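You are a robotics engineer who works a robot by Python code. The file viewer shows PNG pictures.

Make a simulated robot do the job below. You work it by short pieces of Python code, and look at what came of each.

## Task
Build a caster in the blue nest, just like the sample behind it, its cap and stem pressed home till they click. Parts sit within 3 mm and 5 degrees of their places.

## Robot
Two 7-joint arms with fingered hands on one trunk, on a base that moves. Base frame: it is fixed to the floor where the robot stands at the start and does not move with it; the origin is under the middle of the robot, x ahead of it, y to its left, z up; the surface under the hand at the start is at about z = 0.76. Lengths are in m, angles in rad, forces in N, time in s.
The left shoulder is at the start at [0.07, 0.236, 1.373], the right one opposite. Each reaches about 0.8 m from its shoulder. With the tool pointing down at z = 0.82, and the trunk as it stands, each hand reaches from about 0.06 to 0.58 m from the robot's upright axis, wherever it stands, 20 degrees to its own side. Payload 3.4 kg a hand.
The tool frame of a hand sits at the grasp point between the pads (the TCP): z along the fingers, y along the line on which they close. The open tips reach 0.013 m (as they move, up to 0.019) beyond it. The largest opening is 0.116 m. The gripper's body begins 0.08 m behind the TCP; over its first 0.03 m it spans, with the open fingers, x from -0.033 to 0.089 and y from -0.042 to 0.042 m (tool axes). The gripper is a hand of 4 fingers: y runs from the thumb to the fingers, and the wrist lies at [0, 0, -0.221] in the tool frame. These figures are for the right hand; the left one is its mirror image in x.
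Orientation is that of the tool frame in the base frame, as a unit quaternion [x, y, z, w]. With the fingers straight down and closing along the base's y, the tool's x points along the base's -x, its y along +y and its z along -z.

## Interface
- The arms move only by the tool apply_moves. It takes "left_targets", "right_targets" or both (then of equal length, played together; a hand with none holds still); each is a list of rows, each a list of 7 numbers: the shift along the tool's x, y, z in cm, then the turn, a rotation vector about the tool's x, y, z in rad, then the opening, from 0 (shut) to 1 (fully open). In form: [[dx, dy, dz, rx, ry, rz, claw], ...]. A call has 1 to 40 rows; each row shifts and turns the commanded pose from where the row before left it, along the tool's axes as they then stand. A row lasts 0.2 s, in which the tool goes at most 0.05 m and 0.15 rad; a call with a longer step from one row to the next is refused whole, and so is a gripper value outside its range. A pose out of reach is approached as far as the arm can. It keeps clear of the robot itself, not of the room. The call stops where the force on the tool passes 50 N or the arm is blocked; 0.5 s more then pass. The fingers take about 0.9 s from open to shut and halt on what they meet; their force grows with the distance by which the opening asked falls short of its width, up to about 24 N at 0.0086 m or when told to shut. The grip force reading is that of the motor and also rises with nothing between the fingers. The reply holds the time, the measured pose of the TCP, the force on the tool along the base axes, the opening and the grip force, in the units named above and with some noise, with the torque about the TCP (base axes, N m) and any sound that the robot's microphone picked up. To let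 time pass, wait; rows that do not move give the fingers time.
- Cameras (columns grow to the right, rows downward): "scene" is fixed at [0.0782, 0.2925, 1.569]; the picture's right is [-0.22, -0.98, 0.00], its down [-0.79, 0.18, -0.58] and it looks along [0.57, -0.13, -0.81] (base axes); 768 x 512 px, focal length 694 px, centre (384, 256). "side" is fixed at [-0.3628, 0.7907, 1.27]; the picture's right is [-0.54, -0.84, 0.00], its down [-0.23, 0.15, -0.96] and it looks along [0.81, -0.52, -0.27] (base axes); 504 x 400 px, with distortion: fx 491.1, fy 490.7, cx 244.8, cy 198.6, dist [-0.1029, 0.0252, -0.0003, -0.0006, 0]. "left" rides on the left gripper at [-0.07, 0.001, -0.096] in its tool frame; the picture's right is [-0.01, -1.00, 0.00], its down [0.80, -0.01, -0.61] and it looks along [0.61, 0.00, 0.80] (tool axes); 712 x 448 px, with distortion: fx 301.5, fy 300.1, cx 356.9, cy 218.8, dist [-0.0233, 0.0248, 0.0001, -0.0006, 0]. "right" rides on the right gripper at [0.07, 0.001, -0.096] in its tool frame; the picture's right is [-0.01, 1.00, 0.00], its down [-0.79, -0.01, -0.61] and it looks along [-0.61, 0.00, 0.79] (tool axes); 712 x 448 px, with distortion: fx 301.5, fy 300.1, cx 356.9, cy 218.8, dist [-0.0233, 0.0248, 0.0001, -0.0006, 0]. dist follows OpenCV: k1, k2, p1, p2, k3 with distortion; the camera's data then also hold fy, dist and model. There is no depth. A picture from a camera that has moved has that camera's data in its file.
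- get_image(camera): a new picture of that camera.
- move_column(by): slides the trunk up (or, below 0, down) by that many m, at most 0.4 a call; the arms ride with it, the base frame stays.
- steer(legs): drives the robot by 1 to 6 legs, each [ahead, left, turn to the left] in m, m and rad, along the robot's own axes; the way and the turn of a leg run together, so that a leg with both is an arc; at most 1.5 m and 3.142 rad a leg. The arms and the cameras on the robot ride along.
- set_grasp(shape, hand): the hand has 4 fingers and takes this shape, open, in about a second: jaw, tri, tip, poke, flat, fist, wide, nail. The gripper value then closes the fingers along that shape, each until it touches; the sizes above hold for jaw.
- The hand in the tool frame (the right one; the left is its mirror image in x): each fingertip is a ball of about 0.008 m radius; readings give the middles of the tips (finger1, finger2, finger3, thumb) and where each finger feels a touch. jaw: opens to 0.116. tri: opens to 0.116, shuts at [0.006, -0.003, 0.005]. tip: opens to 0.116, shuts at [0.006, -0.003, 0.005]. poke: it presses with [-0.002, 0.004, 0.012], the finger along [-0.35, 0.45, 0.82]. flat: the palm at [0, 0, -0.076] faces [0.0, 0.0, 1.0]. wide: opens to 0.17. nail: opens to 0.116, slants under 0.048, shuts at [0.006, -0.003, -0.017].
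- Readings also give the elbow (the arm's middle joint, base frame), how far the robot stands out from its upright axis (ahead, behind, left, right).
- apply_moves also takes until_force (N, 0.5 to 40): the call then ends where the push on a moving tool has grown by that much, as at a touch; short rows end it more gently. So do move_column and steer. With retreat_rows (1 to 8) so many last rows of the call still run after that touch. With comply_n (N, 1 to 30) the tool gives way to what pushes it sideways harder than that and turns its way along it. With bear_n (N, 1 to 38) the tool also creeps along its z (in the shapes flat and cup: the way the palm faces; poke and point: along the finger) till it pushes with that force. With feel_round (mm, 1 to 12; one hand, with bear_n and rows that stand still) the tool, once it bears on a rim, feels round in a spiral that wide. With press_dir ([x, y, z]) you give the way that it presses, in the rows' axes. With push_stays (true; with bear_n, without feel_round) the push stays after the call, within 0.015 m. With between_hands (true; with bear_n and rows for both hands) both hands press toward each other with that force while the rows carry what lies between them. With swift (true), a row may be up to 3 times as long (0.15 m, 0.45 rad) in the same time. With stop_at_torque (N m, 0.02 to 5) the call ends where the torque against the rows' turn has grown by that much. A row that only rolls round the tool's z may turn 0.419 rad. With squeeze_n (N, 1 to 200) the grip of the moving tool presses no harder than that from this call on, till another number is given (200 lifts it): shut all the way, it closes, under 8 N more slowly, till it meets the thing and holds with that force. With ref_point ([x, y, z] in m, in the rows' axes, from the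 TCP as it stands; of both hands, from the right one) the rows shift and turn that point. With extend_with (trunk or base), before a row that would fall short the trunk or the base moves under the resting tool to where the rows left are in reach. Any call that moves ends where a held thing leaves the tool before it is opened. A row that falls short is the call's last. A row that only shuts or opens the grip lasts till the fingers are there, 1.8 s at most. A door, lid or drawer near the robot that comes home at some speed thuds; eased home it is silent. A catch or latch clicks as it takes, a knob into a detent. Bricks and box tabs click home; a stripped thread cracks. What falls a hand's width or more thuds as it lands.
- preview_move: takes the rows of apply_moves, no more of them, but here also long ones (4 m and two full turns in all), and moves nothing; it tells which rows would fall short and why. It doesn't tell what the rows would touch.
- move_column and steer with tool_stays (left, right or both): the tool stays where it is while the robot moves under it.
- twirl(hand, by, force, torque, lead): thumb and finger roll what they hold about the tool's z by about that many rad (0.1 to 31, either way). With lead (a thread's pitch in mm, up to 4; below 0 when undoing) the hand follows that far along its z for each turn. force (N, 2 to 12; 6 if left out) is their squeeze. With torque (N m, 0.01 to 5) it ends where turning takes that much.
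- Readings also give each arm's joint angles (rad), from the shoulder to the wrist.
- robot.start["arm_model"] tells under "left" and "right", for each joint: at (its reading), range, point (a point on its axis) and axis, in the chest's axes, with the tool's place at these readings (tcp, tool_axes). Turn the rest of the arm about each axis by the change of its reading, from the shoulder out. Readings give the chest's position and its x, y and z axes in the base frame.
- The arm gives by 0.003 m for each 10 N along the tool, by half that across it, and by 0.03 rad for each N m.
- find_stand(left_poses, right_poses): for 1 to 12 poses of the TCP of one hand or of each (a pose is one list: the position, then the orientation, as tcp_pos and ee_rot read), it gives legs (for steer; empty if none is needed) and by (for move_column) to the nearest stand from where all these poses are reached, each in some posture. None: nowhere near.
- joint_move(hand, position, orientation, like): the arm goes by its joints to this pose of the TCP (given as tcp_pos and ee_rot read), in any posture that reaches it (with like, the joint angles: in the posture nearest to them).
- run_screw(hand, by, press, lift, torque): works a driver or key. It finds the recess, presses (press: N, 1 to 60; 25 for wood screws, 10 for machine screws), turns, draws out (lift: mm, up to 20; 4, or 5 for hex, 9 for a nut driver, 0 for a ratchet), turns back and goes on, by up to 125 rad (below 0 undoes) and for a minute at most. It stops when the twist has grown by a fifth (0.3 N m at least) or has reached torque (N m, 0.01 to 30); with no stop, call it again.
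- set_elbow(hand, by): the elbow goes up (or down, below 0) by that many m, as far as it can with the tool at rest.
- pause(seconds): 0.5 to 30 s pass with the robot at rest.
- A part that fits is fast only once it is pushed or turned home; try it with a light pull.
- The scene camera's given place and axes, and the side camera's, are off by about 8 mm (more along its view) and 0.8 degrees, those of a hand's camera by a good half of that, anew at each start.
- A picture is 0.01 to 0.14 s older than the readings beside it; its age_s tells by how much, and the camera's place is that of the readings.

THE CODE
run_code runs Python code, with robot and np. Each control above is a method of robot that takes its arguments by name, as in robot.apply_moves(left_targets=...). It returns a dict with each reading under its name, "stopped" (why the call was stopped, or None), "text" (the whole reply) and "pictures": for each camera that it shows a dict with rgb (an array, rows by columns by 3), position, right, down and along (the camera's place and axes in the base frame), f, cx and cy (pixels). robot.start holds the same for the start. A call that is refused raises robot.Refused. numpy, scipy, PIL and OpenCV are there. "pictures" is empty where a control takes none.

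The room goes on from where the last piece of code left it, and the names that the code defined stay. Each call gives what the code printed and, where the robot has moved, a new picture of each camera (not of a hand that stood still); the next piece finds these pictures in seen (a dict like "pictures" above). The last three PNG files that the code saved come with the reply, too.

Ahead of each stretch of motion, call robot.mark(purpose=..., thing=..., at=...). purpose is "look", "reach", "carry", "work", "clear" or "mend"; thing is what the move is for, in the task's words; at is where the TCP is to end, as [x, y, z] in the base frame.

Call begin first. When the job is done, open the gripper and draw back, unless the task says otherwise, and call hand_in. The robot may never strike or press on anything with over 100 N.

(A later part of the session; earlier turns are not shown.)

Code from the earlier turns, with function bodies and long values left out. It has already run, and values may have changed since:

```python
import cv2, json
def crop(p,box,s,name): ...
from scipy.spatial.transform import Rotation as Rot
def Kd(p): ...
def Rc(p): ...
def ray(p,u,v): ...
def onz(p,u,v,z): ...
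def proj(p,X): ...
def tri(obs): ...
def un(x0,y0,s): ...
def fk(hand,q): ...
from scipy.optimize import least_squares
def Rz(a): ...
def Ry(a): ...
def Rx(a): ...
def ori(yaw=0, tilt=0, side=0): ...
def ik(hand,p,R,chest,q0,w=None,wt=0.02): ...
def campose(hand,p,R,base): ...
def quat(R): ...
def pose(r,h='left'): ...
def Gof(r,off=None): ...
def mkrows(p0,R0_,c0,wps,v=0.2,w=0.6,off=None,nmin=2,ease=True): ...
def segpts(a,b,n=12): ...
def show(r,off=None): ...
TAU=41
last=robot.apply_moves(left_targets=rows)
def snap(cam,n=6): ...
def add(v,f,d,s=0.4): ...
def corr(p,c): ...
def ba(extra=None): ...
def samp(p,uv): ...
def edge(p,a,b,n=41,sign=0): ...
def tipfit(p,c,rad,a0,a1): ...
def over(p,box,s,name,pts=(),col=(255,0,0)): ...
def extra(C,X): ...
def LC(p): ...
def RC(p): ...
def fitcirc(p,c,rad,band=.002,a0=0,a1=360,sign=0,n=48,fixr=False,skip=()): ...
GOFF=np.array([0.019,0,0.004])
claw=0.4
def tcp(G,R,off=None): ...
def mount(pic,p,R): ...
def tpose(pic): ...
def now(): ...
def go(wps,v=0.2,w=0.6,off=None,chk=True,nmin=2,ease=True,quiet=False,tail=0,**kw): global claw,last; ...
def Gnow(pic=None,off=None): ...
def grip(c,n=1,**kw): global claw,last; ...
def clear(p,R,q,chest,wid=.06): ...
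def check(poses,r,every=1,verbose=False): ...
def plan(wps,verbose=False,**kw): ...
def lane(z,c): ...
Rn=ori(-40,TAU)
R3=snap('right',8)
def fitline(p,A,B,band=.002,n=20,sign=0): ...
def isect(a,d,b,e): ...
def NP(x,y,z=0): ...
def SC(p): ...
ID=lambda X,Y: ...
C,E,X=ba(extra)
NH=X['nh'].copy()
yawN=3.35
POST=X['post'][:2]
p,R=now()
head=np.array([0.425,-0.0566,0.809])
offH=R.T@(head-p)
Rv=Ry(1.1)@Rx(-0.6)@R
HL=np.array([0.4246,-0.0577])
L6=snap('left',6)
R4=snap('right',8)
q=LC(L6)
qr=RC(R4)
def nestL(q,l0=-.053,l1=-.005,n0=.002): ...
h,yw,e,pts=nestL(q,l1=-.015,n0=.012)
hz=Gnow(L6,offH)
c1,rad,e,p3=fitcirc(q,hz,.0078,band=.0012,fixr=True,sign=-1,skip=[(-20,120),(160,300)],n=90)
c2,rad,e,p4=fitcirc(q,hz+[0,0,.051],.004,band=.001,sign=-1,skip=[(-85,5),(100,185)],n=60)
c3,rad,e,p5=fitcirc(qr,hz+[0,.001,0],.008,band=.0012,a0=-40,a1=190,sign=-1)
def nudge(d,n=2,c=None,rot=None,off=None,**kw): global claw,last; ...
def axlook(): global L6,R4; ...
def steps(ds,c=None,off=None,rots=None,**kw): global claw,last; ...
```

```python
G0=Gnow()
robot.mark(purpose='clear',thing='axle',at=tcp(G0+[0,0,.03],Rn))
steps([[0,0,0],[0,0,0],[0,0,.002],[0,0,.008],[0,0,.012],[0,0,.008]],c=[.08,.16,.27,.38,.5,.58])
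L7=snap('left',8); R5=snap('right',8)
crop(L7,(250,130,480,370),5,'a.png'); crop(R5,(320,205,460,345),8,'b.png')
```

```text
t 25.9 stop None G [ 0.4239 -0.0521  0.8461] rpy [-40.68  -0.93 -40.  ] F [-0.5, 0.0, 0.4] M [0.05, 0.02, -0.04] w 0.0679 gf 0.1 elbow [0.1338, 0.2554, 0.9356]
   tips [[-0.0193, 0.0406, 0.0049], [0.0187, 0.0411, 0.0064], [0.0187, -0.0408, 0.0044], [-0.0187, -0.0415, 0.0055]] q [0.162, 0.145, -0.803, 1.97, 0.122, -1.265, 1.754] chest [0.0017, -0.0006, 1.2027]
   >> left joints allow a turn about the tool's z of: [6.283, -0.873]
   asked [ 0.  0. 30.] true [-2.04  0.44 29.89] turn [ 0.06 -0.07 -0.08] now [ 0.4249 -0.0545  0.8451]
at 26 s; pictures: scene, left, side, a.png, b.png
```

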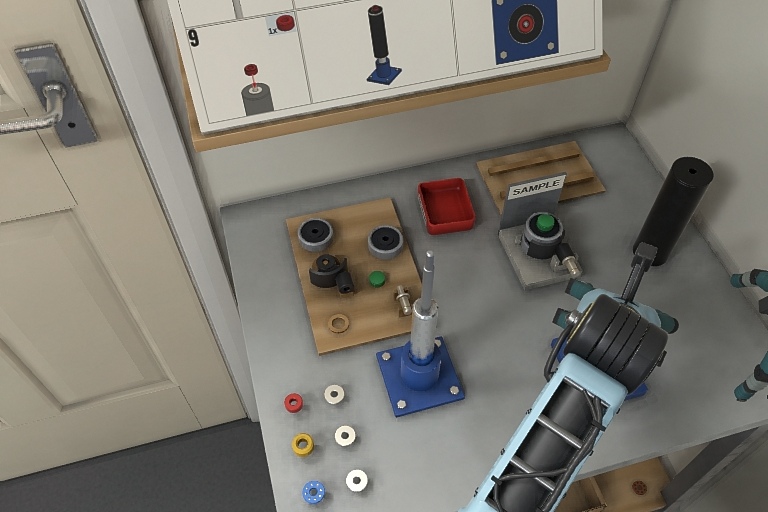

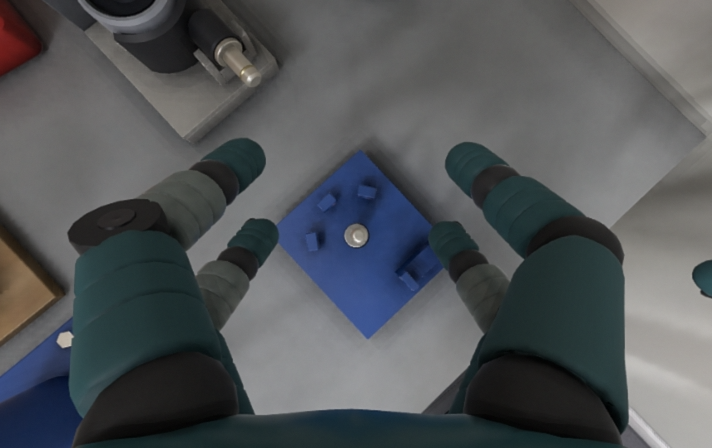

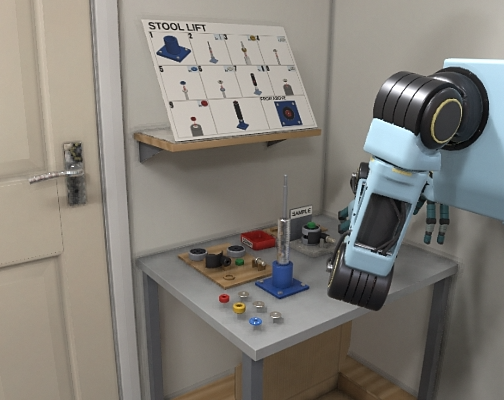

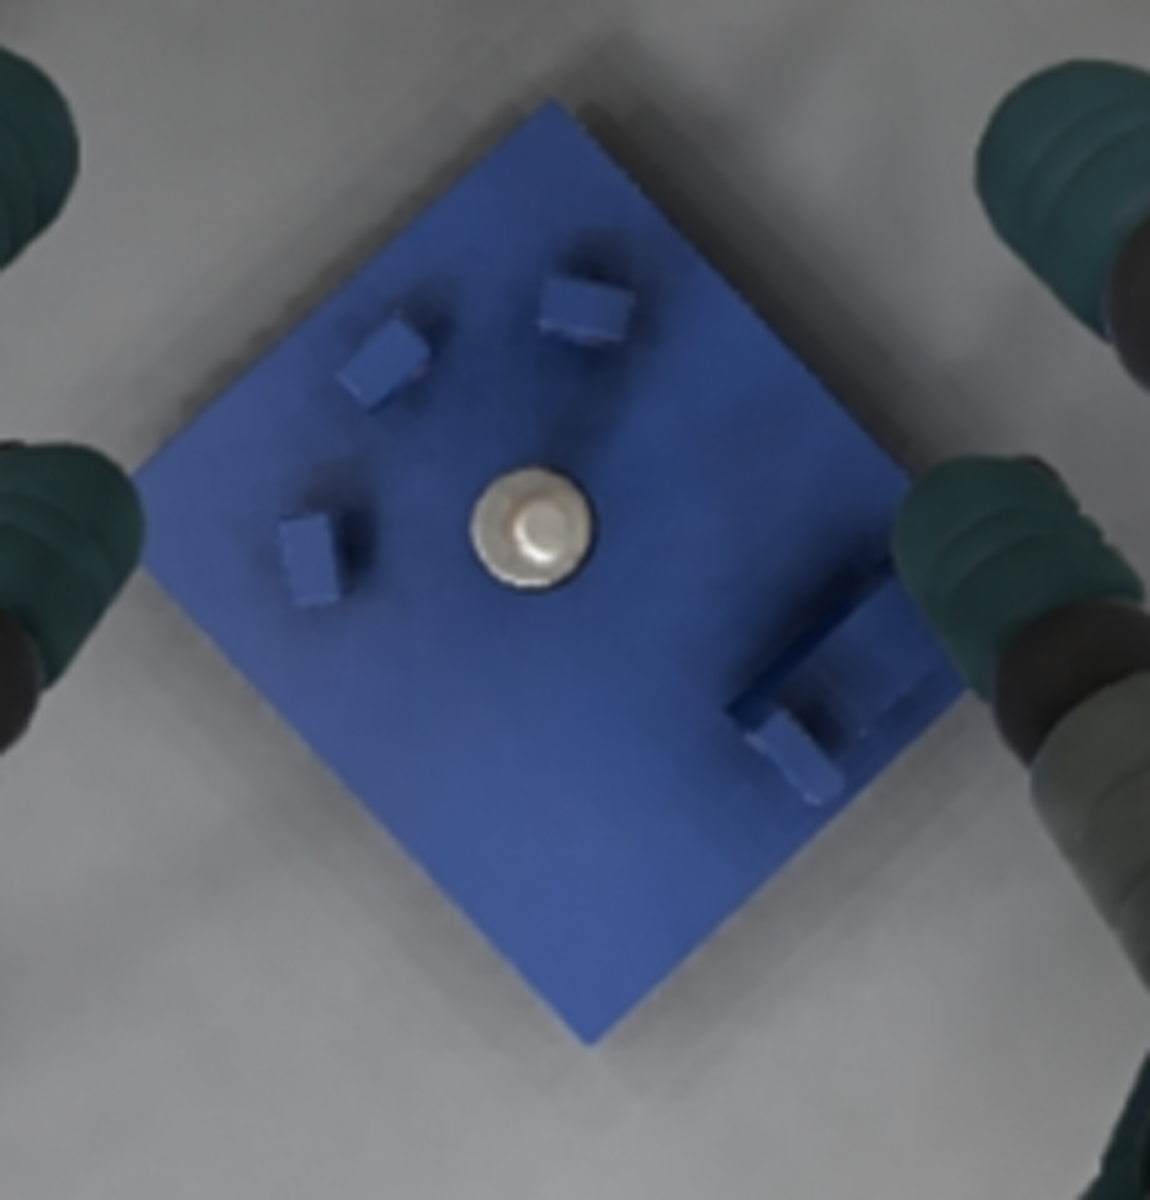

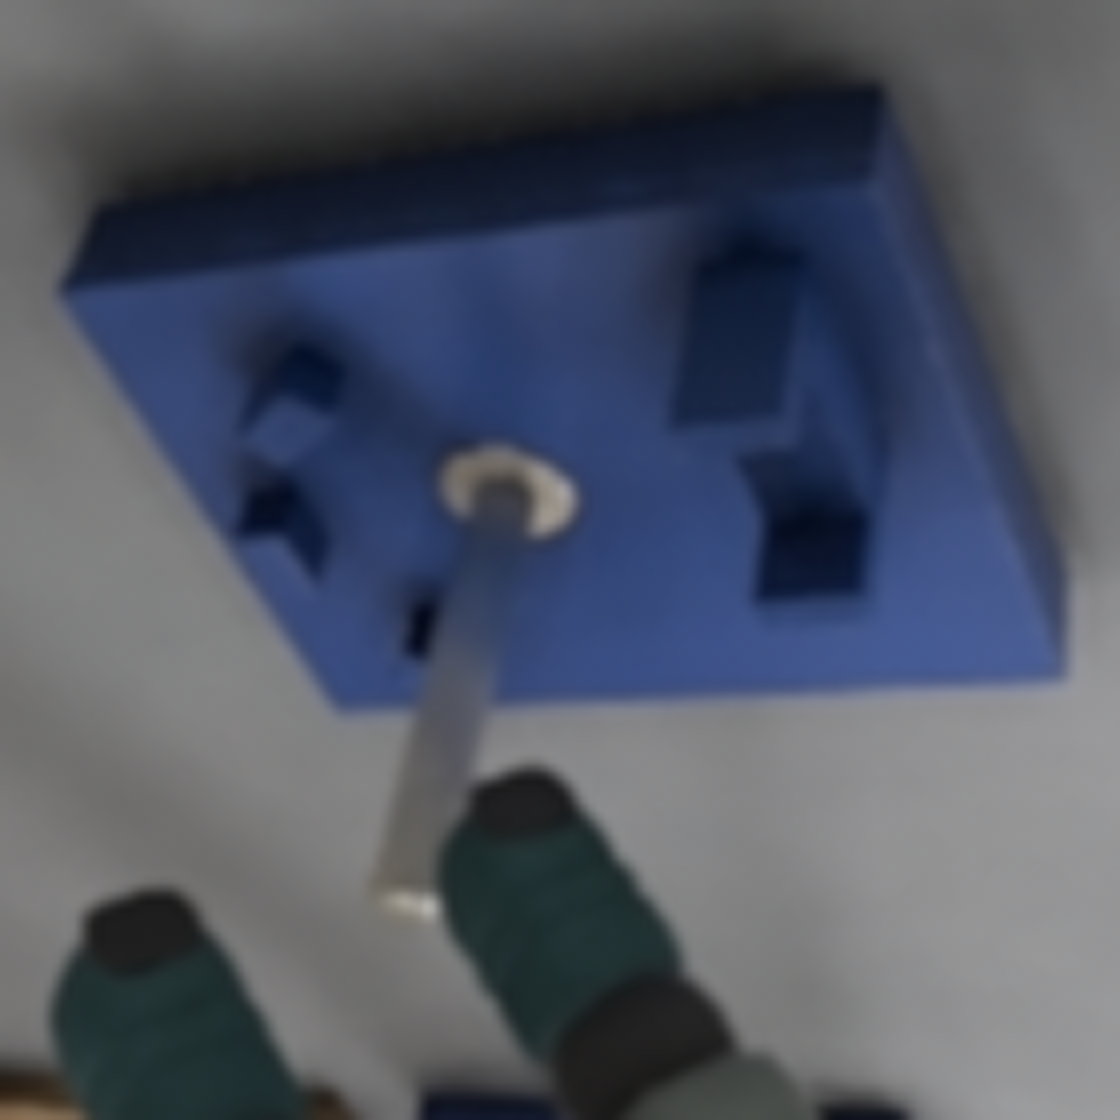

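```python
NH=np.array([0.4243,-0.0575,0.7777]); yawN=3.35
EDG=[((-.0563,.0421),(.0421,.0421)),((.0421,.0421),(.0421,-.0421)),((.0421,-.0421),(-.0563,-.0421)),((-.0563,-.0421),(-.0563,.0421))]
def isblue(c): return (c[2]>1.45*c[0]) and (c[2]>1.25*c[1]) and c[2]>50
def isgrey(c): return abs(c[2]-c[0])<0.14*c.max() and abs(c[1]-c[0])<0.07*c.max() and c.max()>55
def locate(q,rot=False,verbose=True,side=False):
    q=dict(q)
    for band in (.0035,.0015):
        obs=[]
        for k,(a,b) in enumerate(EDG):
            A,B=NP(*a),NP(*b); d=(B-A)/np.linalg.norm(B-A); nn=np.array([-d[1],d[0],0])
            for s in np.linspace(.03,.97,45):
                c=A+(B-A)*s; uv=proj(q,[c-nn*band,c+nn*band,c-nn*(band+.001),c+nn*(band+.001)]); col=samp(q,uv)
                ok=isblue(col[0]) and isblue(col[2]) and ((isgrey(col[1]) and isgrey(col[3])) or (side and k==2 and col[1][2]<.6*col[0][2]))
                if side and k==3: ok=False
                if ok: obs.append((edge(q,uv[0],uv[1])[0],A,nn,k))
        if len(obs)<8: print('locate failed',len(obs)); return q
        rays=np.array([ray(q,*o[0])[1] for o in obs]); As=np.array([o[1] for o in obs]); Ns=np.array([o[2] for o in obs]); o0=np.array(q['position'])
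        def f(x):
            o=o0+x[:3]; rr=Rot.from_rotvec(x[3:]).apply(rays); Wd=o+rr*((NH[2]-o[2])/rr[:,2])[:,None]
            return np.r_[((Wd-As)*Ns).sum(1)/.00025,x[:3]/.0012,x[3:]/np.array([.001,.001,.004])]
        s=least_squares(f,np.zeros(6),loss='soft_l1',x_scale=.001); x=s.x
        q['position']=o0+x[:3]; q['right'],q['down'],q['along']=Rot.from_rotvec(x[3:]).apply(Rc(q)); q['dx']=q.get('dx',0)+x
    q['pts']=[o[0] for o in obs]
    if verbose: print('locate',np.bincount([o[3] for o in obs],minlength=4),(q['dx']*1000).round(2),'res mm %.2f'%(np.median(np.abs(s.fun[:-6]))*.25))
    return q
def toN(Xw): return (Rz(-yawN)@(np.array(Xw)-NH)*1000).round(2)
q=locate(LC(L7)); qr=locate(RC(R5),side=True)
c1,rad,e,p3=fitcirc(q,NH,.0079,band=.0012,sign=-1); print('head',toN(c1),rad,e)
c1,rad,e,p3=fitcirc(qr,NH,.0079,band=.0012,sign=-1,skip=[(20,110)]); print('head R',toN(c1),rad,e)
f5=un(250,130,5); f8=un(320,205,8)
print('tip',toN(tri([(q,*f5(541,528)),(qr,*f8(410,905))])[0]),tri([(q,*f5(541,528)),(qr,*f8(410,905))])[1])
for nm,a,b in [('wallL far-in',(789,706),(757,600)),('wallL near-in',(846,779),(862,595)),('wallL near-out',(818,806),(868,618))]:
    Xw,e=tri([(q,*f5(*a)),(qr,*f8(*b))]); print(nm,toN(Xw),e)
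for z in (.022,.024,.026):
    print(z,[toN(onz(qr,*f8(*b),NH[2]+z)) for b in [(670,426),(783,418),(795,443),(757,600),(862,595)]])
print('tabs',[toN(onz(q,*f5(*a),NH[2]+.008)) for a in [(330,512),(341,602),(372,411),(430,357),(540,330),(618,347)]])
print('cradle base',toN(onz(q,*f5(727,712),NH[2])),toN(onz(qr,*f8(800,250),NH[2])),toN(onz(qr,*f8(695,255),NH[2])))
```

```text
locate [41 42  2 38] [ 0.46 -0.13  2.88  0.01  0.45 -0.61] res mm 0.06
locate [12 45 29  0] [-1.06 -1.72  1.95  0.43  0.09  1.48] res mm 0.05
head [0.35 0.34 0.  ] 0.007969926173279983 0.062205505753963906
head R [-0.08  0.06  0.  ] 0.008092164214123558 0.051190354186046894
tip [ 0.09  0.85 55.42] [0.4, 0.4]
wallL far-in [-36.35  -7.18  24.2 ] [0.4, 0.4]
wallL near-in [-47.42  -6.31  23.7 ] [0.3, 0.3]
wallL near-out [-47.16  -1.83  23.43] [0.1, 0.1]
0.022 [array([-35.27, -32.43,  22.  ]), array([-46.87, -32.05,  22.  ]), array([-46.95, -28.29,  22.  ]), array([-35.51,  -4.19,  22.  ]), array([-46.87,  -3.99,  22.  ])]
0.024 [array([-36.3 , -34.57,  24.  ]), array([-47.76, -34.19,  24.  ]), array([-47.84, -30.48,  24.  ]), array([-36.54,  -6.69,  24.  ]), array([-47.75,  -6.48,  24.  ])]
0.026 [array([-37.33, -36.71,  26.  ]), array([-48.64, -36.34,  26.  ]), array([-48.72, -32.67,  26.  ]), array([-37.57,  -9.18,  26.  ]), array([-48.64,  -8.98,  26.  ])]
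tabs [array([19.66, 18.23,  8.  ]), array([10.05, 25.08,  8.  ]), array([25.73,  5.29,  8.  ]), array([25.85, -5.08,  8.  ]), array([ 18.72, -18.12,   8.  ]), array([ 10.12, -24.14,   8.  ])]
cradle base [-36.13  -2.17   0.  ] [-46.66 -33.69   0.  ] [-35.53 -34.88   0.  ]
at 26 s; pictures: none, as the robot has not moved
```

```python
def clear(p,R,q,chest,wid=.07):
    _,_,pts,_=fk('left',q); el=pts[3]+chest; wr=p+R@[0,0,-.221]
    B=[(x,.055) for x in [el]]+[(x,.043) for x in segpts(el,wr)]+[(wr,.05)]+[(x,.043) for x in segpts(wr,p+R@[0,0,-.1],6)]+[(p+R@[-.07,0,-.1],.025),(p+R@[.04,0,-.1],.02)]
    B+=[(p+R@[x,y,z],.012) for x in(-.019,.019) for y,z in((.06,-.04),(-.06,-.04),(wid/2+.008,0),(-wid/2-.008,0))]+[(p+R@GOFF,.028)]
    dp=min(np.hypot(np.linalg.norm(x[:2]-POST),max(0,x[2]-1.03))-r_-(.025 if x[2]<.85 else .015 if x[2]<.96 else .006) for x,r_ in B)
    ds=min(np.linalg.norm([max(0,(0.607-0.06*(x[1]+.065))-x[0]),max(0,x[1]-.37,-.07-x[1]),max(0,1.073-x[2])])-r_ for x,r_ in B)
    return dp,ds,el
WB=np.array([0.6617,0.1645,0.7775]); Rb=ori(-35,TAU)
W=[((0.40,-0.025,0.86),ori(-44,TAU),.58)]+lane(0.866,.58)[::-1]+[((0.52,0.285,0.86),ori(-36,TAU),.58),((0.615,0.215,0.845),Rb,.58),((WB[0],WB[1],0.81),Rb,.58)]
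plan(W,verbose=True,v=0.2)
```

```text
22 rows
[ 0.42  -0.05   0.848] post 0.127 [ 0.16  0.16 -0.8   1.99  0.14 -1.27  1.74] [0.132 0.258 0.937]
[ 0.408 -0.035  0.857] post 0.115 [ 0.13  0.22 -0.78  2.08  0.18 -1.3   1.72] [0.124 0.275 0.937]
[ 0.388 -0.009  0.862] post 0.095 [ 0.08  0.34 -0.74  2.2   0.28 -1.29  1.65] [0.111 0.308 0.942]
[0.365 0.024 0.864] post 0.077 [ 0.01  0.5  -0.67  2.31  0.45 -1.24  1.55] [0.095 0.35  0.955]
[0.347 0.058 0.866] post 0.063 [-0.06  0.67 -0.56  2.39  0.64 -1.17  1.43] [0.079 0.393 0.979]
[0.34  0.093 0.866] post 0.051 [-0.14  0.83 -0.44  2.41  0.83 -1.08  1.32] [0.067 0.427 1.008]
[0.341 0.13  0.866] post 0.035 [-0.25  0.96 -0.28  2.4   1.02 -0.99  1.19] [0.055 0.454 1.039]
[0.342 0.17  0.866] post 0.037 [-0.41  1.05 -0.07  2.36  1.22 -0.94  1.02] [0.039 0.47  1.065]
[0.344 0.206 0.866] post 0.042 [-0.55  1.04  0.12  2.31  1.37 -0.97  0.84] [0.022 0.472 1.073]
[0.352 0.239 0.866] post 0.059 [-0.62  1.01  0.25  2.26  1.45 -1.01  0.75] [0.01  0.469 1.073]
[0.372 0.273 0.866] post 0.085 [-0.63  0.98  0.32  2.2   1.45 -1.    0.79] [0.006 0.467 1.071]
[0.399 0.296 0.866] post 0.080 [-0.57  0.99  0.3   2.14  1.4  -0.96  0.91] [0.015 0.467 1.067]
[0.429 0.3   0.866] post 0.064 [-0.42  1.    0.18  2.08  1.32 -0.94  1.04] [0.036 0.467 1.06 ]
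[0.466 0.295 0.864] post 0.051 [-0.19  0.95  0.01  1.99  1.21 -0.98  1.14] [0.068 0.456 1.042]
[0.506 0.288 0.861] post 0.047 [ 0.03  0.86 -0.13  1.87  1.12 -1.02  1.19] [0.103 0.439 1.023]
[0.539 0.277 0.858] post 0.051 [ 0.19  0.77 -0.23  1.75  1.06 -1.05  1.19] [0.135 0.421 1.013]
[0.571 0.256 0.854] post 0.053 [ 0.33  0.68 -0.31  1.63  0.99 -1.07  1.19] [0.165 0.399 1.006]
[0.599 0.23  0.849] post 0.064 [ 0.44  0.58 -0.38  1.5   0.92 -1.06  1.2 ] [0.194 0.374 1.003]
[0.625 0.205 0.841] post 0.073 [ 0.54  0.48 -0.44  1.36  0.87 -1.04  1.19] [0.219 0.349 1.004]
[0.646 0.183 0.826] post 0.059 [ 0.62  0.39 -0.48  1.21  0.84 -0.98  1.15] [0.239 0.325 1.008]
[0.658 0.169 0.814] post 0.047 [ 0.66  0.33 -0.5   1.09  0.83 -0.94  1.13] [0.251 0.309 1.011]
[0.662 0.164 0.81 ] post 0.043 [ 0.68  0.31 -0.5   1.05  0.83 -0.92  1.12] [0.255 0.303 1.013]
min clearance post 0.035 shelf 0.032 ikerr 0.0001 maxq4 2.41 end q [ 0.68  0.31 -0.5   1.05  0.83 -0.92  1.12] elbow [0.255 0.303 1.013]
every row is in reach
left fingertips at the last pose, as now bent (base frame): [[0.71, 0.182, 0.834], [0.686, 0.199, 0.809], [0.639, 0.131, 0.81], [0.662, 0.114, 0.834]]
at 26 s; pictures: scene, side
```

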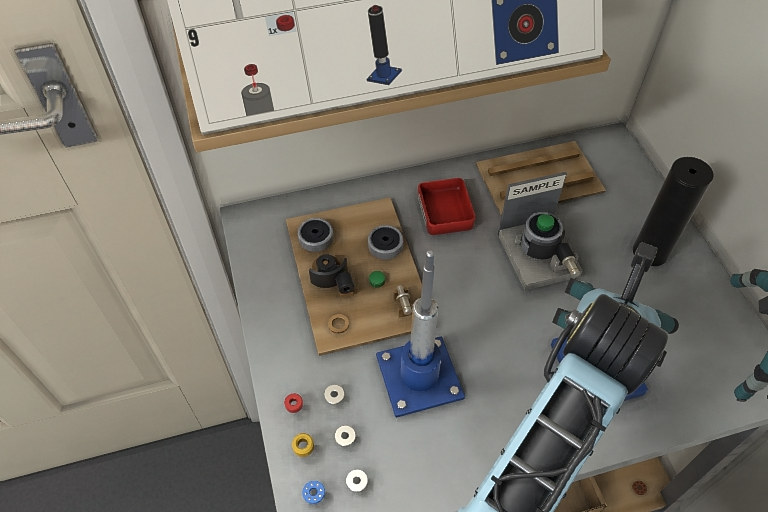

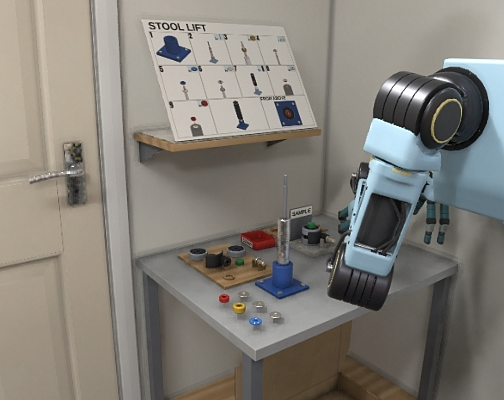

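```python
Rb=ori(-40,TAU)
W=[((0.40,-0.025,0.86),ori(-44,TAU),.58)]+lane(0.864,.58)[::-1]+[((0.52,0.285,0.852),ori(-40,TAU),.58),((0.615,0.215,0.838),Rb,.58),((WB[0],WB[1],0.805),Rb,.58)]
robot.mark(purpose='reach',thing='first wheel',at=tcp(WB,Rb))
go(W,v=0.19)
L8=snap('left',6); q=LC(L8); print(Gnow(L8))
c,rad,e,pts=fitcirc(q,[WB[0],WB[1],.786],.0206,sign=1); print(c,rad,e)
c2,rad2,e,pts2=fitcirc(q,[WB[0],WB[1],.784],.025,band=.0015); print(c2,rad2,e)
over(L8,(230,110,490,330),5,'a.png',pts+pts2+list(proj(q,[Gnow(L8)])))
```

```text
min clearance post 0.035 shelf 0.035 ikerr 0.0001 maxq4 2.40 end q [ 0.67  0.28 -0.42  1.02  0.87 -0.98  0.94] elbow [0.255 0.3   1.012]
t 31.2 stop None G [0.6592 0.1642 0.8038] rpy [-40.71   0.04 -39.79] F [1.0, -0.5, 0.1] M [0.0, 0.03, -0.01] w 0.0687 gf 0.0 elbow [0.2626, 0.321, 1.0274]
   tips [[-0.0193, 0.0406, 0.0049], [0.019, 0.0418, 0.0051], [0.0187, -0.0408, 0.0044], [-0.0187, -0.0415, 0.0055]] q [0.731, 0.37, -0.644, 1.019, 1.004, -0.881, 1.037] chest [0.003, 0.0007, 1.2057]
   >> left joints allow a turn about the tool's z of: [4.189, -2.443]
[0.6602 0.1634 0.8043]
[0.6609 0.1645 0.786 ] 0.021512130700802167 0.030606770148595624
[0.6609 0.1645 0.784 ] 0.025103572215687497 0.03876487129705029
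at 31 s; pictures: scene, left, side, a.png
```

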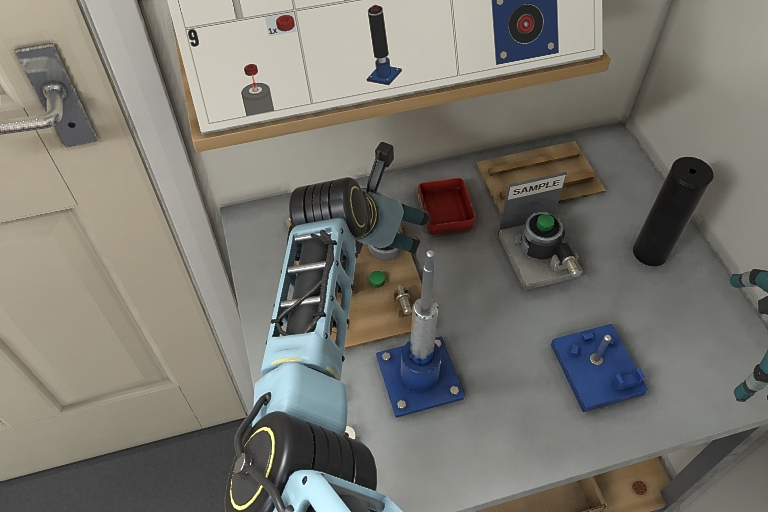

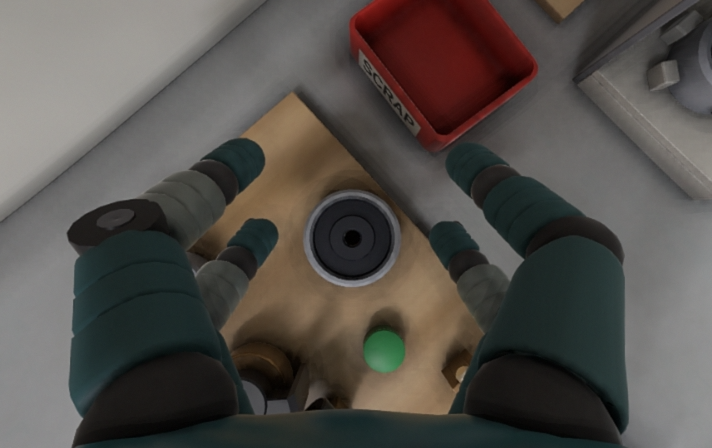

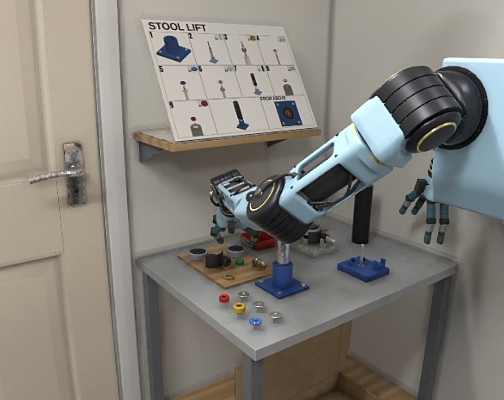

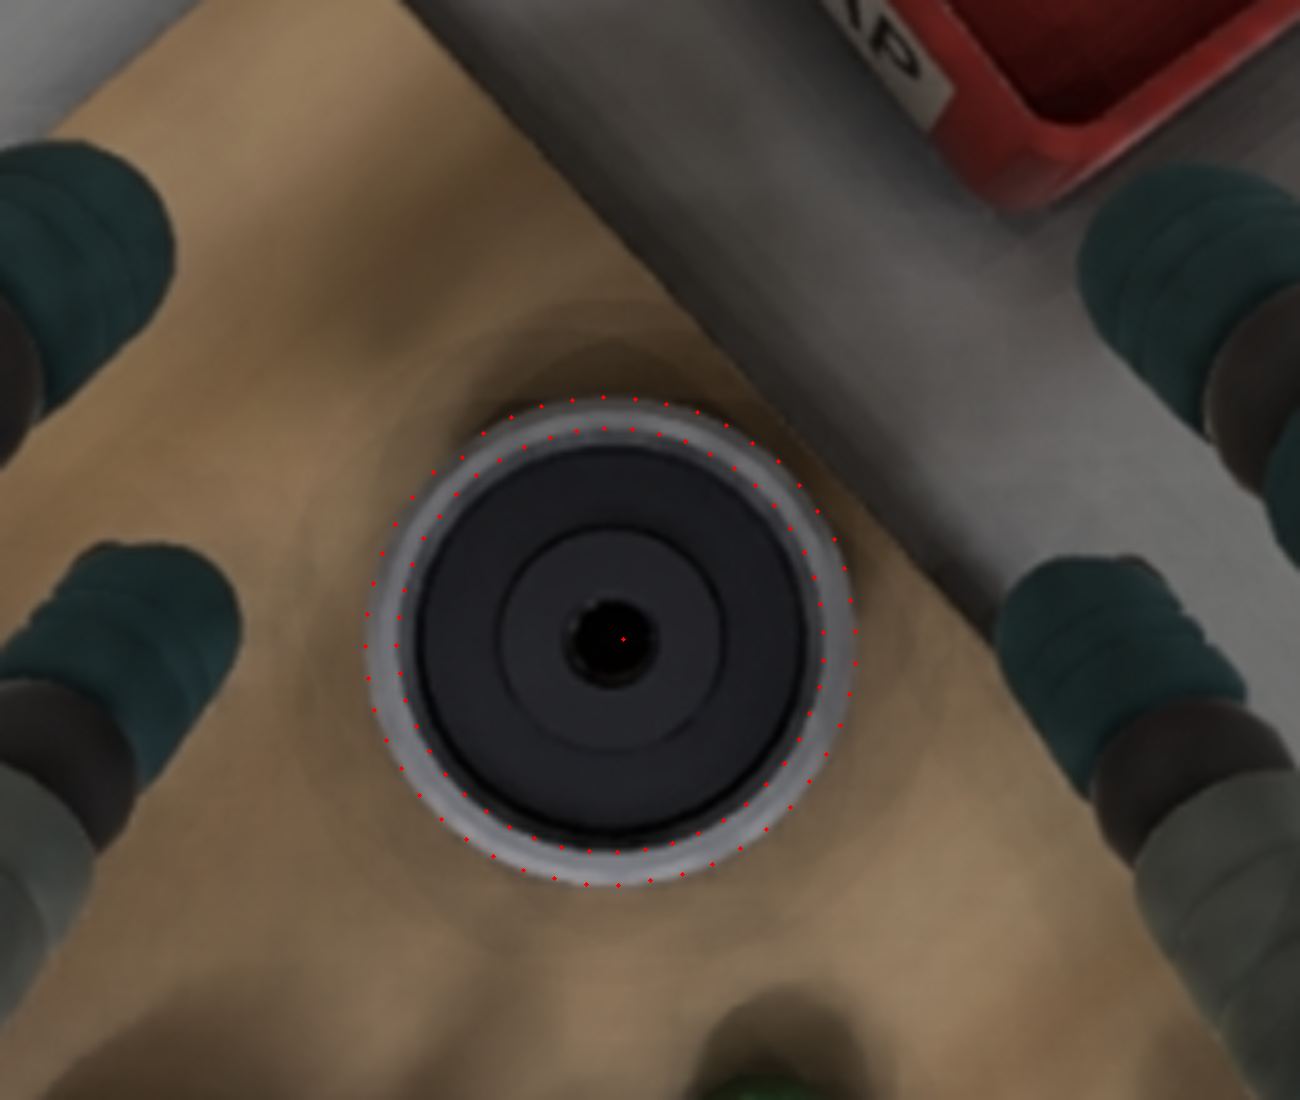

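```python
go([((0.6609,0.1645,0.7778),Rb,.52)],v=0.07,chk=False)
L9=snap('left',4); q=LC(L9); G=Gnow(L9)
def wheelfit(q,c,z,**kw):
    c,rad,e,pts=fitcirc(q,[c[0],c[1],z],.025,band=.0018,**kw); o=q['position']; zz=o[2]-(o[2]-z)*.025/rad
    uv=proj(q,[c])[0]; return onz(q,*uv,zz),e,pts
c,e,pts=wheelfit(q,G,.7845); print('wheel',c,e,'G',G,'diff',((c-G)*1000).round(2))
over(L9,(230,130,490,330),4,'a.png',pts+list(proj(q,[G])))
```

```text
t 33.1 stop None G [0.6636 0.1667 0.7791] rpy [-41.24   0.09 -40.09] F [0.5, 0.1, 0.2] M [-0.01, 0.01, 0.02] w 0.0608 gf 0.0 elbow [0.2645, 0.3094, 1.0238]
   tips [[-0.0188, 0.0384, 0.0049], [0.0182, 0.0379, 0.0055], [0.0185, -0.0375, 0.0042], [-0.0188, -0.0386, 0.0056]] q [0.735, 0.325, -0.634, 0.897, 1.038, -0.819, 0.934] chest [0.0029, 0.0007, 1.2058]
   >> left joints allow a turn about the tool's z of: [4.014, -2.618]
wheel [0.6635 0.1655 0.7773] 0.20586968900084118 G [0.6643 0.1658 0.7798] diff [-0.8  -0.29 -2.5 ]
at 33 s; pictures: scene, left, side, a.png
```

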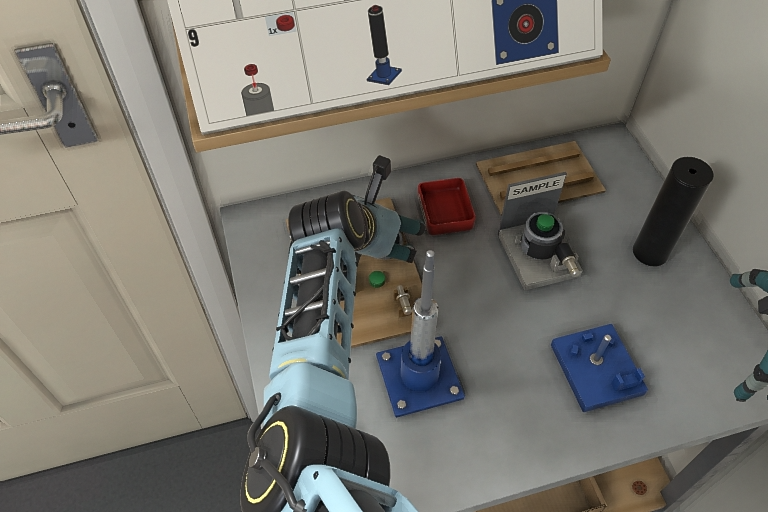

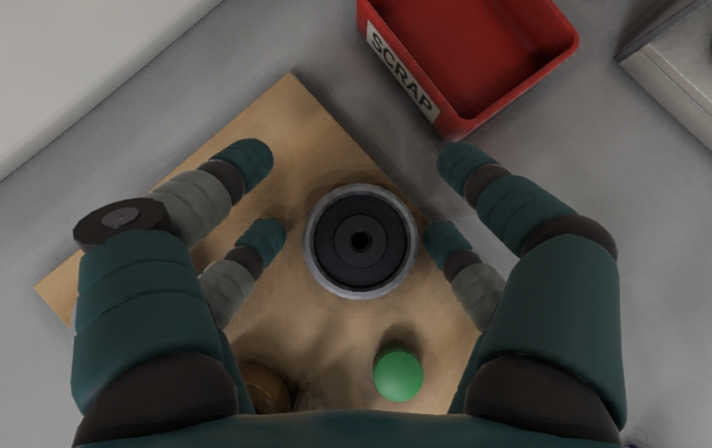

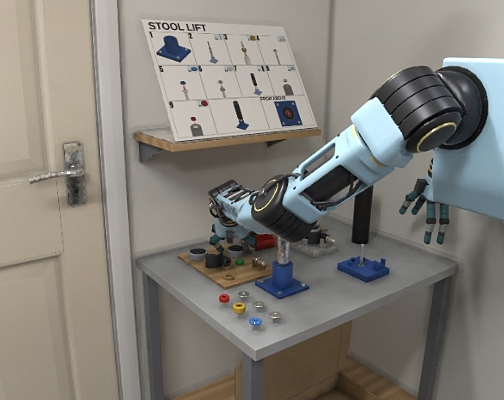

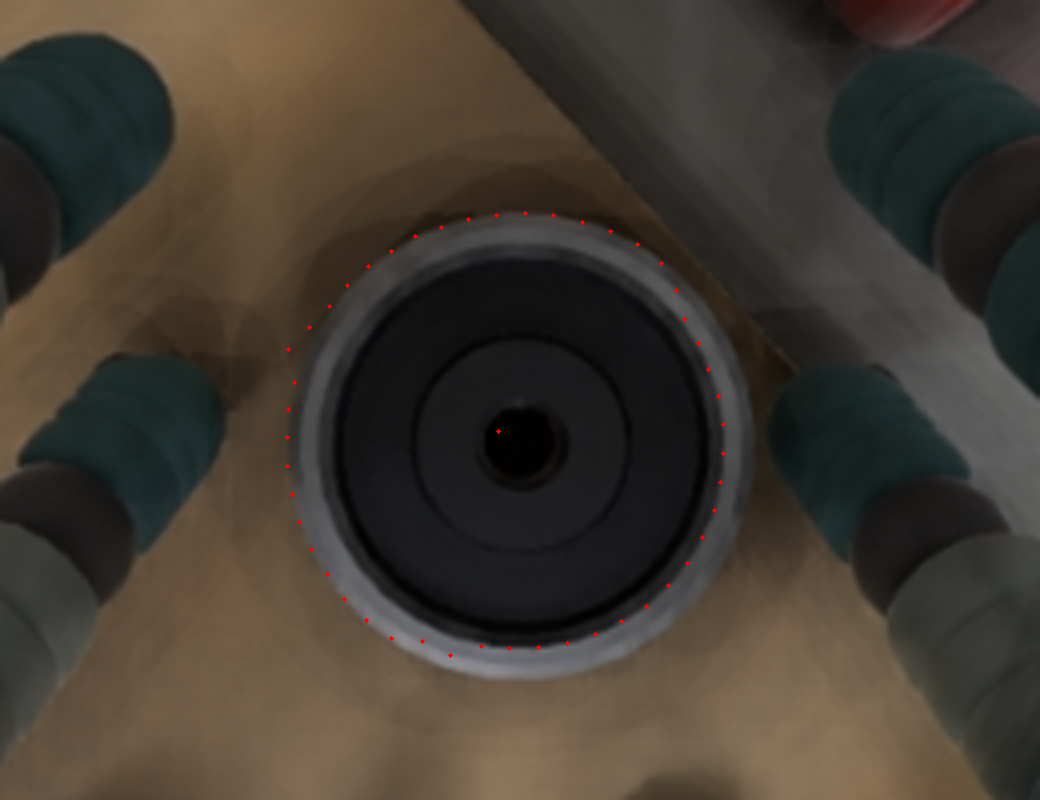

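```python
def wheelfit(q,z,uv=None,**kw):
    # the dark hub first, then the tread's outline
    if uv is None:
        g=cv2.GaussianBlur(q['rgb'].astype(np.float32).sum(2),(0,0),3)[215:262,332:380]; j,i=np.unravel_index(g.argmin(),g.shape); uv=(332+i,215+j)
    c=onz(q,*uv,z)
    c,rad,e,pts=fitcirc(q,c,.0213,band=.002,sign=1)
    c,rad,e,pts=fitcirc(q,c,rad*25.1/21.4,band=.0012,**kw); o=q['position']; zz=o[2]-(o[2]-z)*.025/rad
    return onz(q,*proj(q,[c])[0],zz),e,pts
c,e,pts=wheelfit(q,.786); print('wheel',c,e,'G',G,'diff',((c-G)*1000).round(2))
d=c-G; d[2]=0
assert np.linalg.norm(d)<.005
steps([d*.6,d*.4,[0,0,0]],c=[.51,.49,0],squeeze_n=16)
L10=snap('left',6); q=LC(L10); G=Gnow(L10)
c,e,pts=wheelfit(q,.786); print('wheel',c,e,'G',G,'diff',((c-G)*1000).round(2))
over(L10,(230,110,490,330),4,'a.png',pts+list(proj(q,[G])))
```

```text
wheel [0.6617 0.1647 0.7849] 0.02898470955669947 G [0.6643 0.1658 0.7798] diff [-2.58 -1.04  5.11]
t 38.8 stop None G [0.6617 0.1642 0.7805] rpy [-41.2    0.06 -39.71] F [0.4, 0.4, -0.1] M [-0.03, -0.02, 0.0] w 0.0141 gf 15.6 elbow [0.2615, 0.3065, 1.022]
   tips [[-0.0193, 0.0059, 0.0035], [0.0192, 0.0302, 0.0044], [0.0195, -0.0288, 0.0055], [-0.0182, -0.0044, 0.003]] q [0.724, 0.332, -0.635, 0.922, 1.031, -0.82, 0.951] chest [0.003, 0.0007, 1.2057]
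   >> left_touch: [-, [0.0194, 0.0244, 0.0044], [0.018, -0.024, 0.0048], -]
   >> left joints allow a turn about the tool's z of: [4.014, -2.618]
   asked [-2.58 -1.04  0.  ] true [-2.23 -1.09 -0.2 ] turn [-0.08 -0.07  0.03] now [0.6621 0.1647 0.7796]
wheel [0.6618 0.1656 0.784 ] 0.1061256883833437 G [0.6621 0.1648 0.7795] diff [-0.23  0.81  4.56]
at 39 s; pictures: scene, left, side, a.png
```

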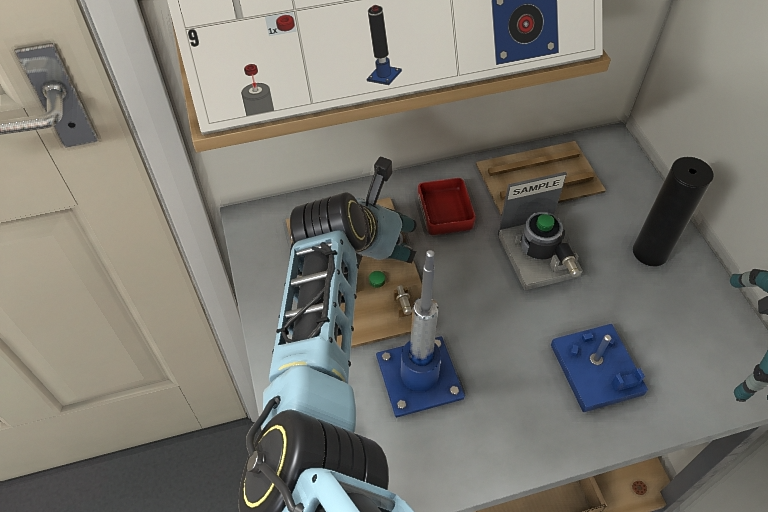

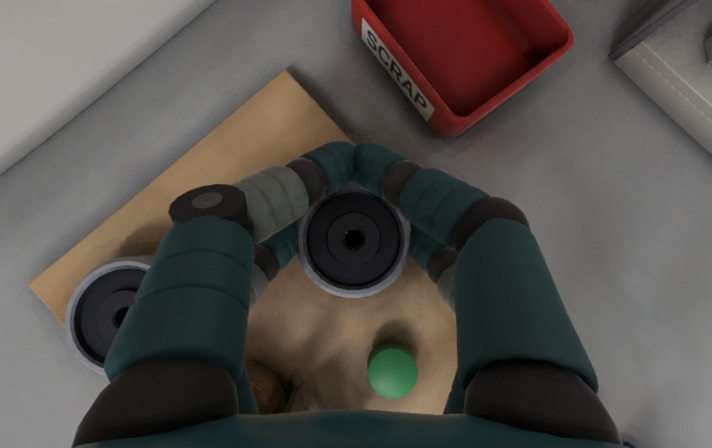

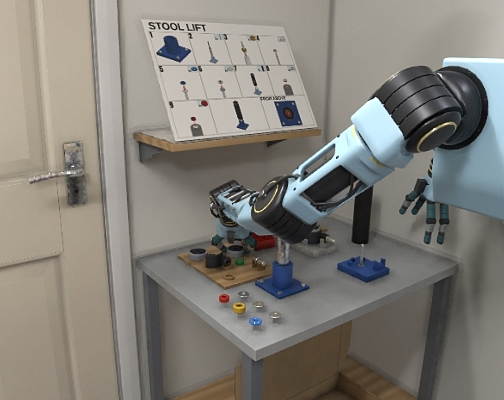

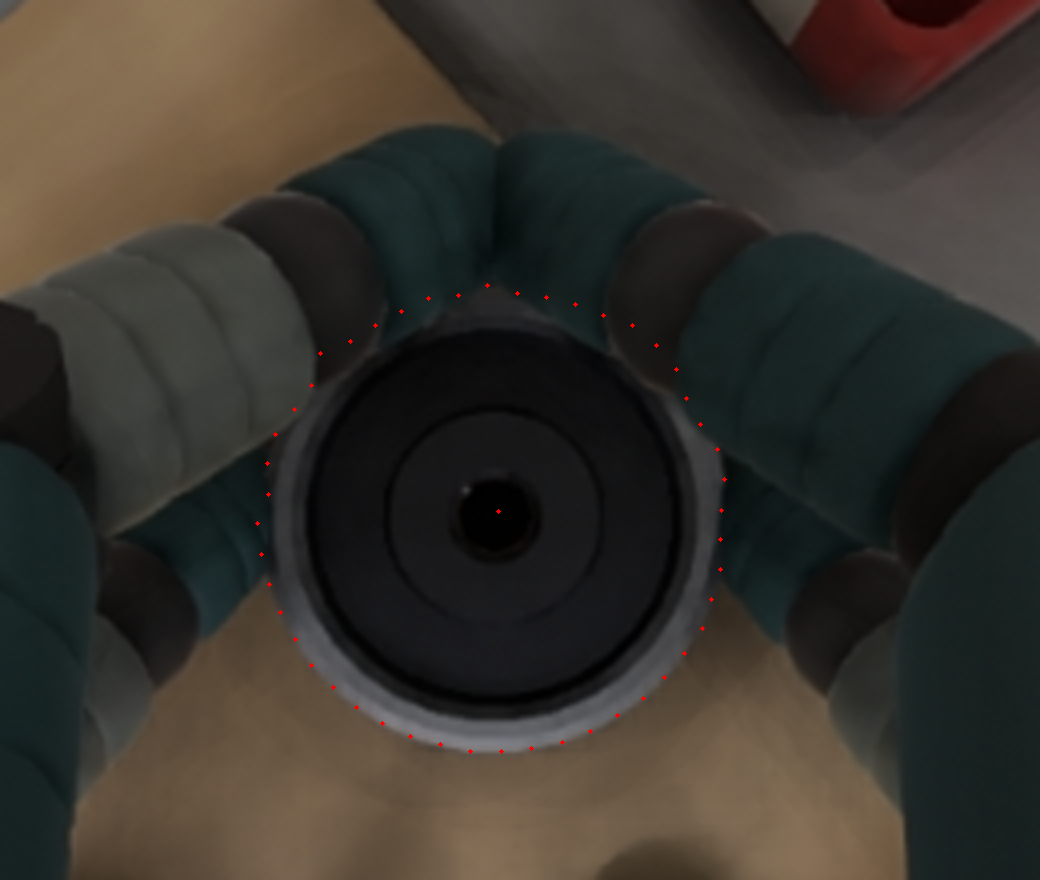

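```python
G0=Gnow(); R_0=ori(1,TAU)
W=[(G0+[0,0,.02],Rb,0),((0.625,0.205,0.834),Rb,0),((0.52,0.285,0.852),ori(-40,TAU),0)]+lane(0.866,0)+[((0.385,-0.005,0.872),ori(-28,TAU),0),((0.418,-0.048,0.87),ori(-5,TAU),0),((NH[0],NH[1],0.857),R_0,0)]
plan(W,verbose=True,v=0.18)
```

```text
28 rows
[0.662 0.165 0.787] post 0.052 [ 0.74  0.33 -0.63  0.9   1.04 -0.83  0.95] [0.265 0.307 1.027]
[0.661 0.166 0.805] post 0.055 [ 0.74  0.36 -0.63  0.98  1.02 -0.87  1.  ] [0.264 0.315 1.028]
[0.643 0.186 0.825] post 0.073 [ 0.67  0.47 -0.61  1.17  1.02 -0.94  1.07] [0.245 0.344 1.024]
[0.618 0.212 0.836] post 0.076 [ 0.58  0.58 -0.57  1.34  1.06 -0.97  1.1 ] [0.221 0.373 1.022]
[0.593 0.236 0.842] post 0.060 [ 0.49  0.69 -0.52  1.47  1.1  -0.98  1.11] [0.195 0.399 1.024]
[0.565 0.261 0.846] post 0.055 [ 0.38  0.8  -0.45  1.59  1.16 -0.96  1.11] [0.168 0.423 1.031]
[0.536 0.279 0.85 ] post 0.051 [ 0.25  0.91 -0.38  1.7   1.22 -0.93  1.12] [0.139 0.445 1.042]
[0.504 0.289 0.855] post 0.049 [ 0.09  1.02 -0.3   1.83  1.27 -0.88  1.14] [0.111 0.464 1.059]
[0.468 0.295 0.861] post 0.051 [-0.14  1.14 -0.15  1.96  1.34 -0.81  1.14] [0.082 0.482 1.085]
[0.432 0.299 0.865] post 0.062 [-0.43  1.13  0.12  2.06  1.38 -0.82  1.06] [0.048 0.484 1.091]
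[0.403 0.297 0.866] post 0.078 [-0.61  1.07  0.28  2.13  1.41 -0.87  0.96] [0.021 0.479 1.088]
[0.374 0.274 0.866] post 0.087 [-0.68  1.05  0.32  2.2   1.46 -0.91  0.82] [0.01  0.477 1.089]
[0.352 0.239 0.866] post 0.059 [-0.66  1.08  0.25  2.26  1.47 -0.93  0.76] [0.016 0.48  1.092]
[0.344 0.206 0.866] post 0.042 [-0.56  1.09  0.1   2.31  1.38 -0.92  0.85] [0.028 0.479 1.086]
[0.342 0.169 0.866] post 0.036 [-0.41  1.02 -0.08  2.36  1.2  -0.96  1.  ] [0.038 0.467 1.061]
[0.341 0.131 0.866] post 0.035 [-0.29  0.89 -0.24  2.39  1.01 -1.04  1.14] [0.047 0.444 1.028]
[0.34  0.098 0.866] post 0.048 [-0.2   0.77 -0.37  2.41  0.83 -1.12  1.24] [0.055 0.418 1.002]
[0.342 0.073 0.866] post 0.059 [-0.16  0.67 -0.46  2.41  0.69 -1.17  1.33] [0.06  0.395 0.983]
[0.348 0.052 0.868] post 0.067 [-0.13  0.55 -0.54  2.4   0.51 -1.23  1.45] [0.063 0.367 0.965]
[0.358 0.033 0.869] post 0.076 [-0.12  0.43 -0.61  2.37  0.3  -1.29  1.57] [0.064 0.334 0.95 ]
[0.37  0.016 0.871] post 0.084 [-0.1   0.3  -0.68  2.32  0.1  -1.34  1.69] [0.066 0.3   0.939]
[0.381 0.001 0.872] post 0.095 [-0.08  0.19 -0.74  2.26 -0.08 -1.38  1.81] [0.07  0.268 0.933]
[ 0.391 -0.014  0.872] post 0.106 [-0.06  0.09 -0.78  2.19 -0.23 -1.41  1.91] [0.074 0.24  0.931]
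[ 0.401 -0.027  0.872] post 0.115 [-0.04 -0.   -0.82  2.1  -0.35 -1.43  2.01] [0.08  0.214 0.932]
[ 0.411 -0.039  0.871] post 0.124 [-0.01 -0.09 -0.84  2.   -0.47 -1.46  2.12] [0.086 0.19  0.935]
[ 0.419 -0.049  0.869] post 0.133 [ 0.01 -0.17 -0.85  1.9  -0.57 -1.48  2.22] [0.093 0.169 0.94 ]
[ 0.423 -0.056  0.861] post 0.139 [ 0.02 -0.21 -0.86  1.83 -0.62 -1.47  2.3 ] [0.095 0.158 0.943]
[ 0.424 -0.058  0.857] post 0.141 [ 0.03 -0.22 -0.86  1.8  -0.64 -1.47  2.33] [0.096 0.155 0.945]
min clearance post 0.035 shelf 0.030 ikerr 0.0001 maxq4 2.41 end q [ 0.03 -0.22 -0.86  1.8  -0.64 -1.47  2.33] elbow [0.096 0.155 0.945]
every row is in reach
left fingertips at the last pose, as now bent (base frame): [[0.451, -0.05, 0.881], [0.422, -0.027, 0.856], [0.424, -0.086, 0.855], [0.451, -0.061, 0.882]]
at 43 s; pictures: scene, side
```

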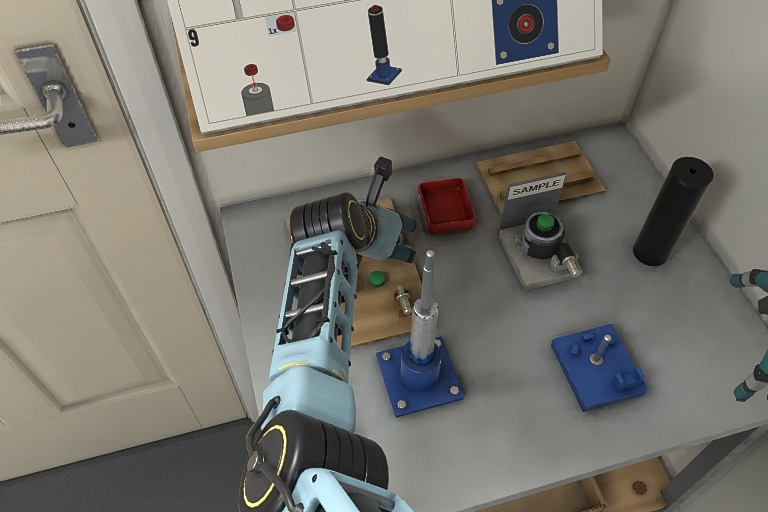

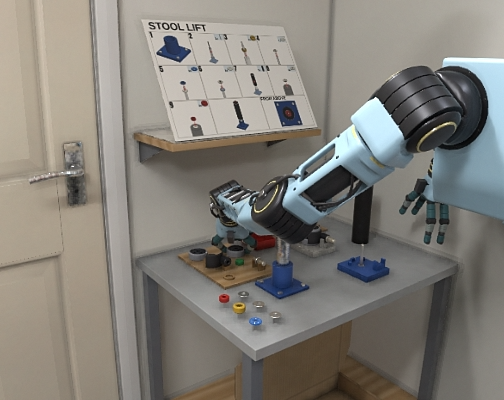

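```python
robot.mark(purpose='carry',thing='first wheel',at=tcp([NH[0],NH[1],0.79],R_0))
go(W,v=0.17,chk=False)
L11=snap('left',6); R6=snap('right',6); q=locate(LC(L11)); qr=locate(RC(R6),side=True)
crop(L11,(240,130,480,370),5,'a.png'); crop(R6,(310,205,470,405),6,'b.png')
```

```text
t 50.8 stop None G [ 0.423  -0.0559  0.8582] rpy [-40.86  -0.03   0.72] F [0.8, -0.5, 0.0] M [0.0, 0.04, -0.03] w 0.014 gf 16.2 elbow [0.1268, 0.1837, 0.9402]
   tips [[-0.0193, 0.0059, 0.0035], [0.0194, 0.0292, 0.0043], [0.0193, -0.0288, 0.0041], [-0.0182, -0.0044, 0.003]] q [0.15, -0.115, -0.953, 1.82, -0.522, -1.559, 2.44] chest [0.0015, -0.0024, 1.203]
   >> left_touch: [-, [0.0198, 0.0253, 0.0045], [0.0177, -0.0242, 0.0045], -]
   >> left joints allow a turn about the tool's z of: [6.283, 0.0]
locate [18  0  3 45] [-0.92 -1.02  2.65 -0.17  0.17 -2.01] res mm 0.03
locate [11 45 22  0] [ 0.74 -2.26  0.28  0.44 -1.07  1.22] res mm 0.06
at 52 s; pictures: scene, left, side, a.png, b.png
```

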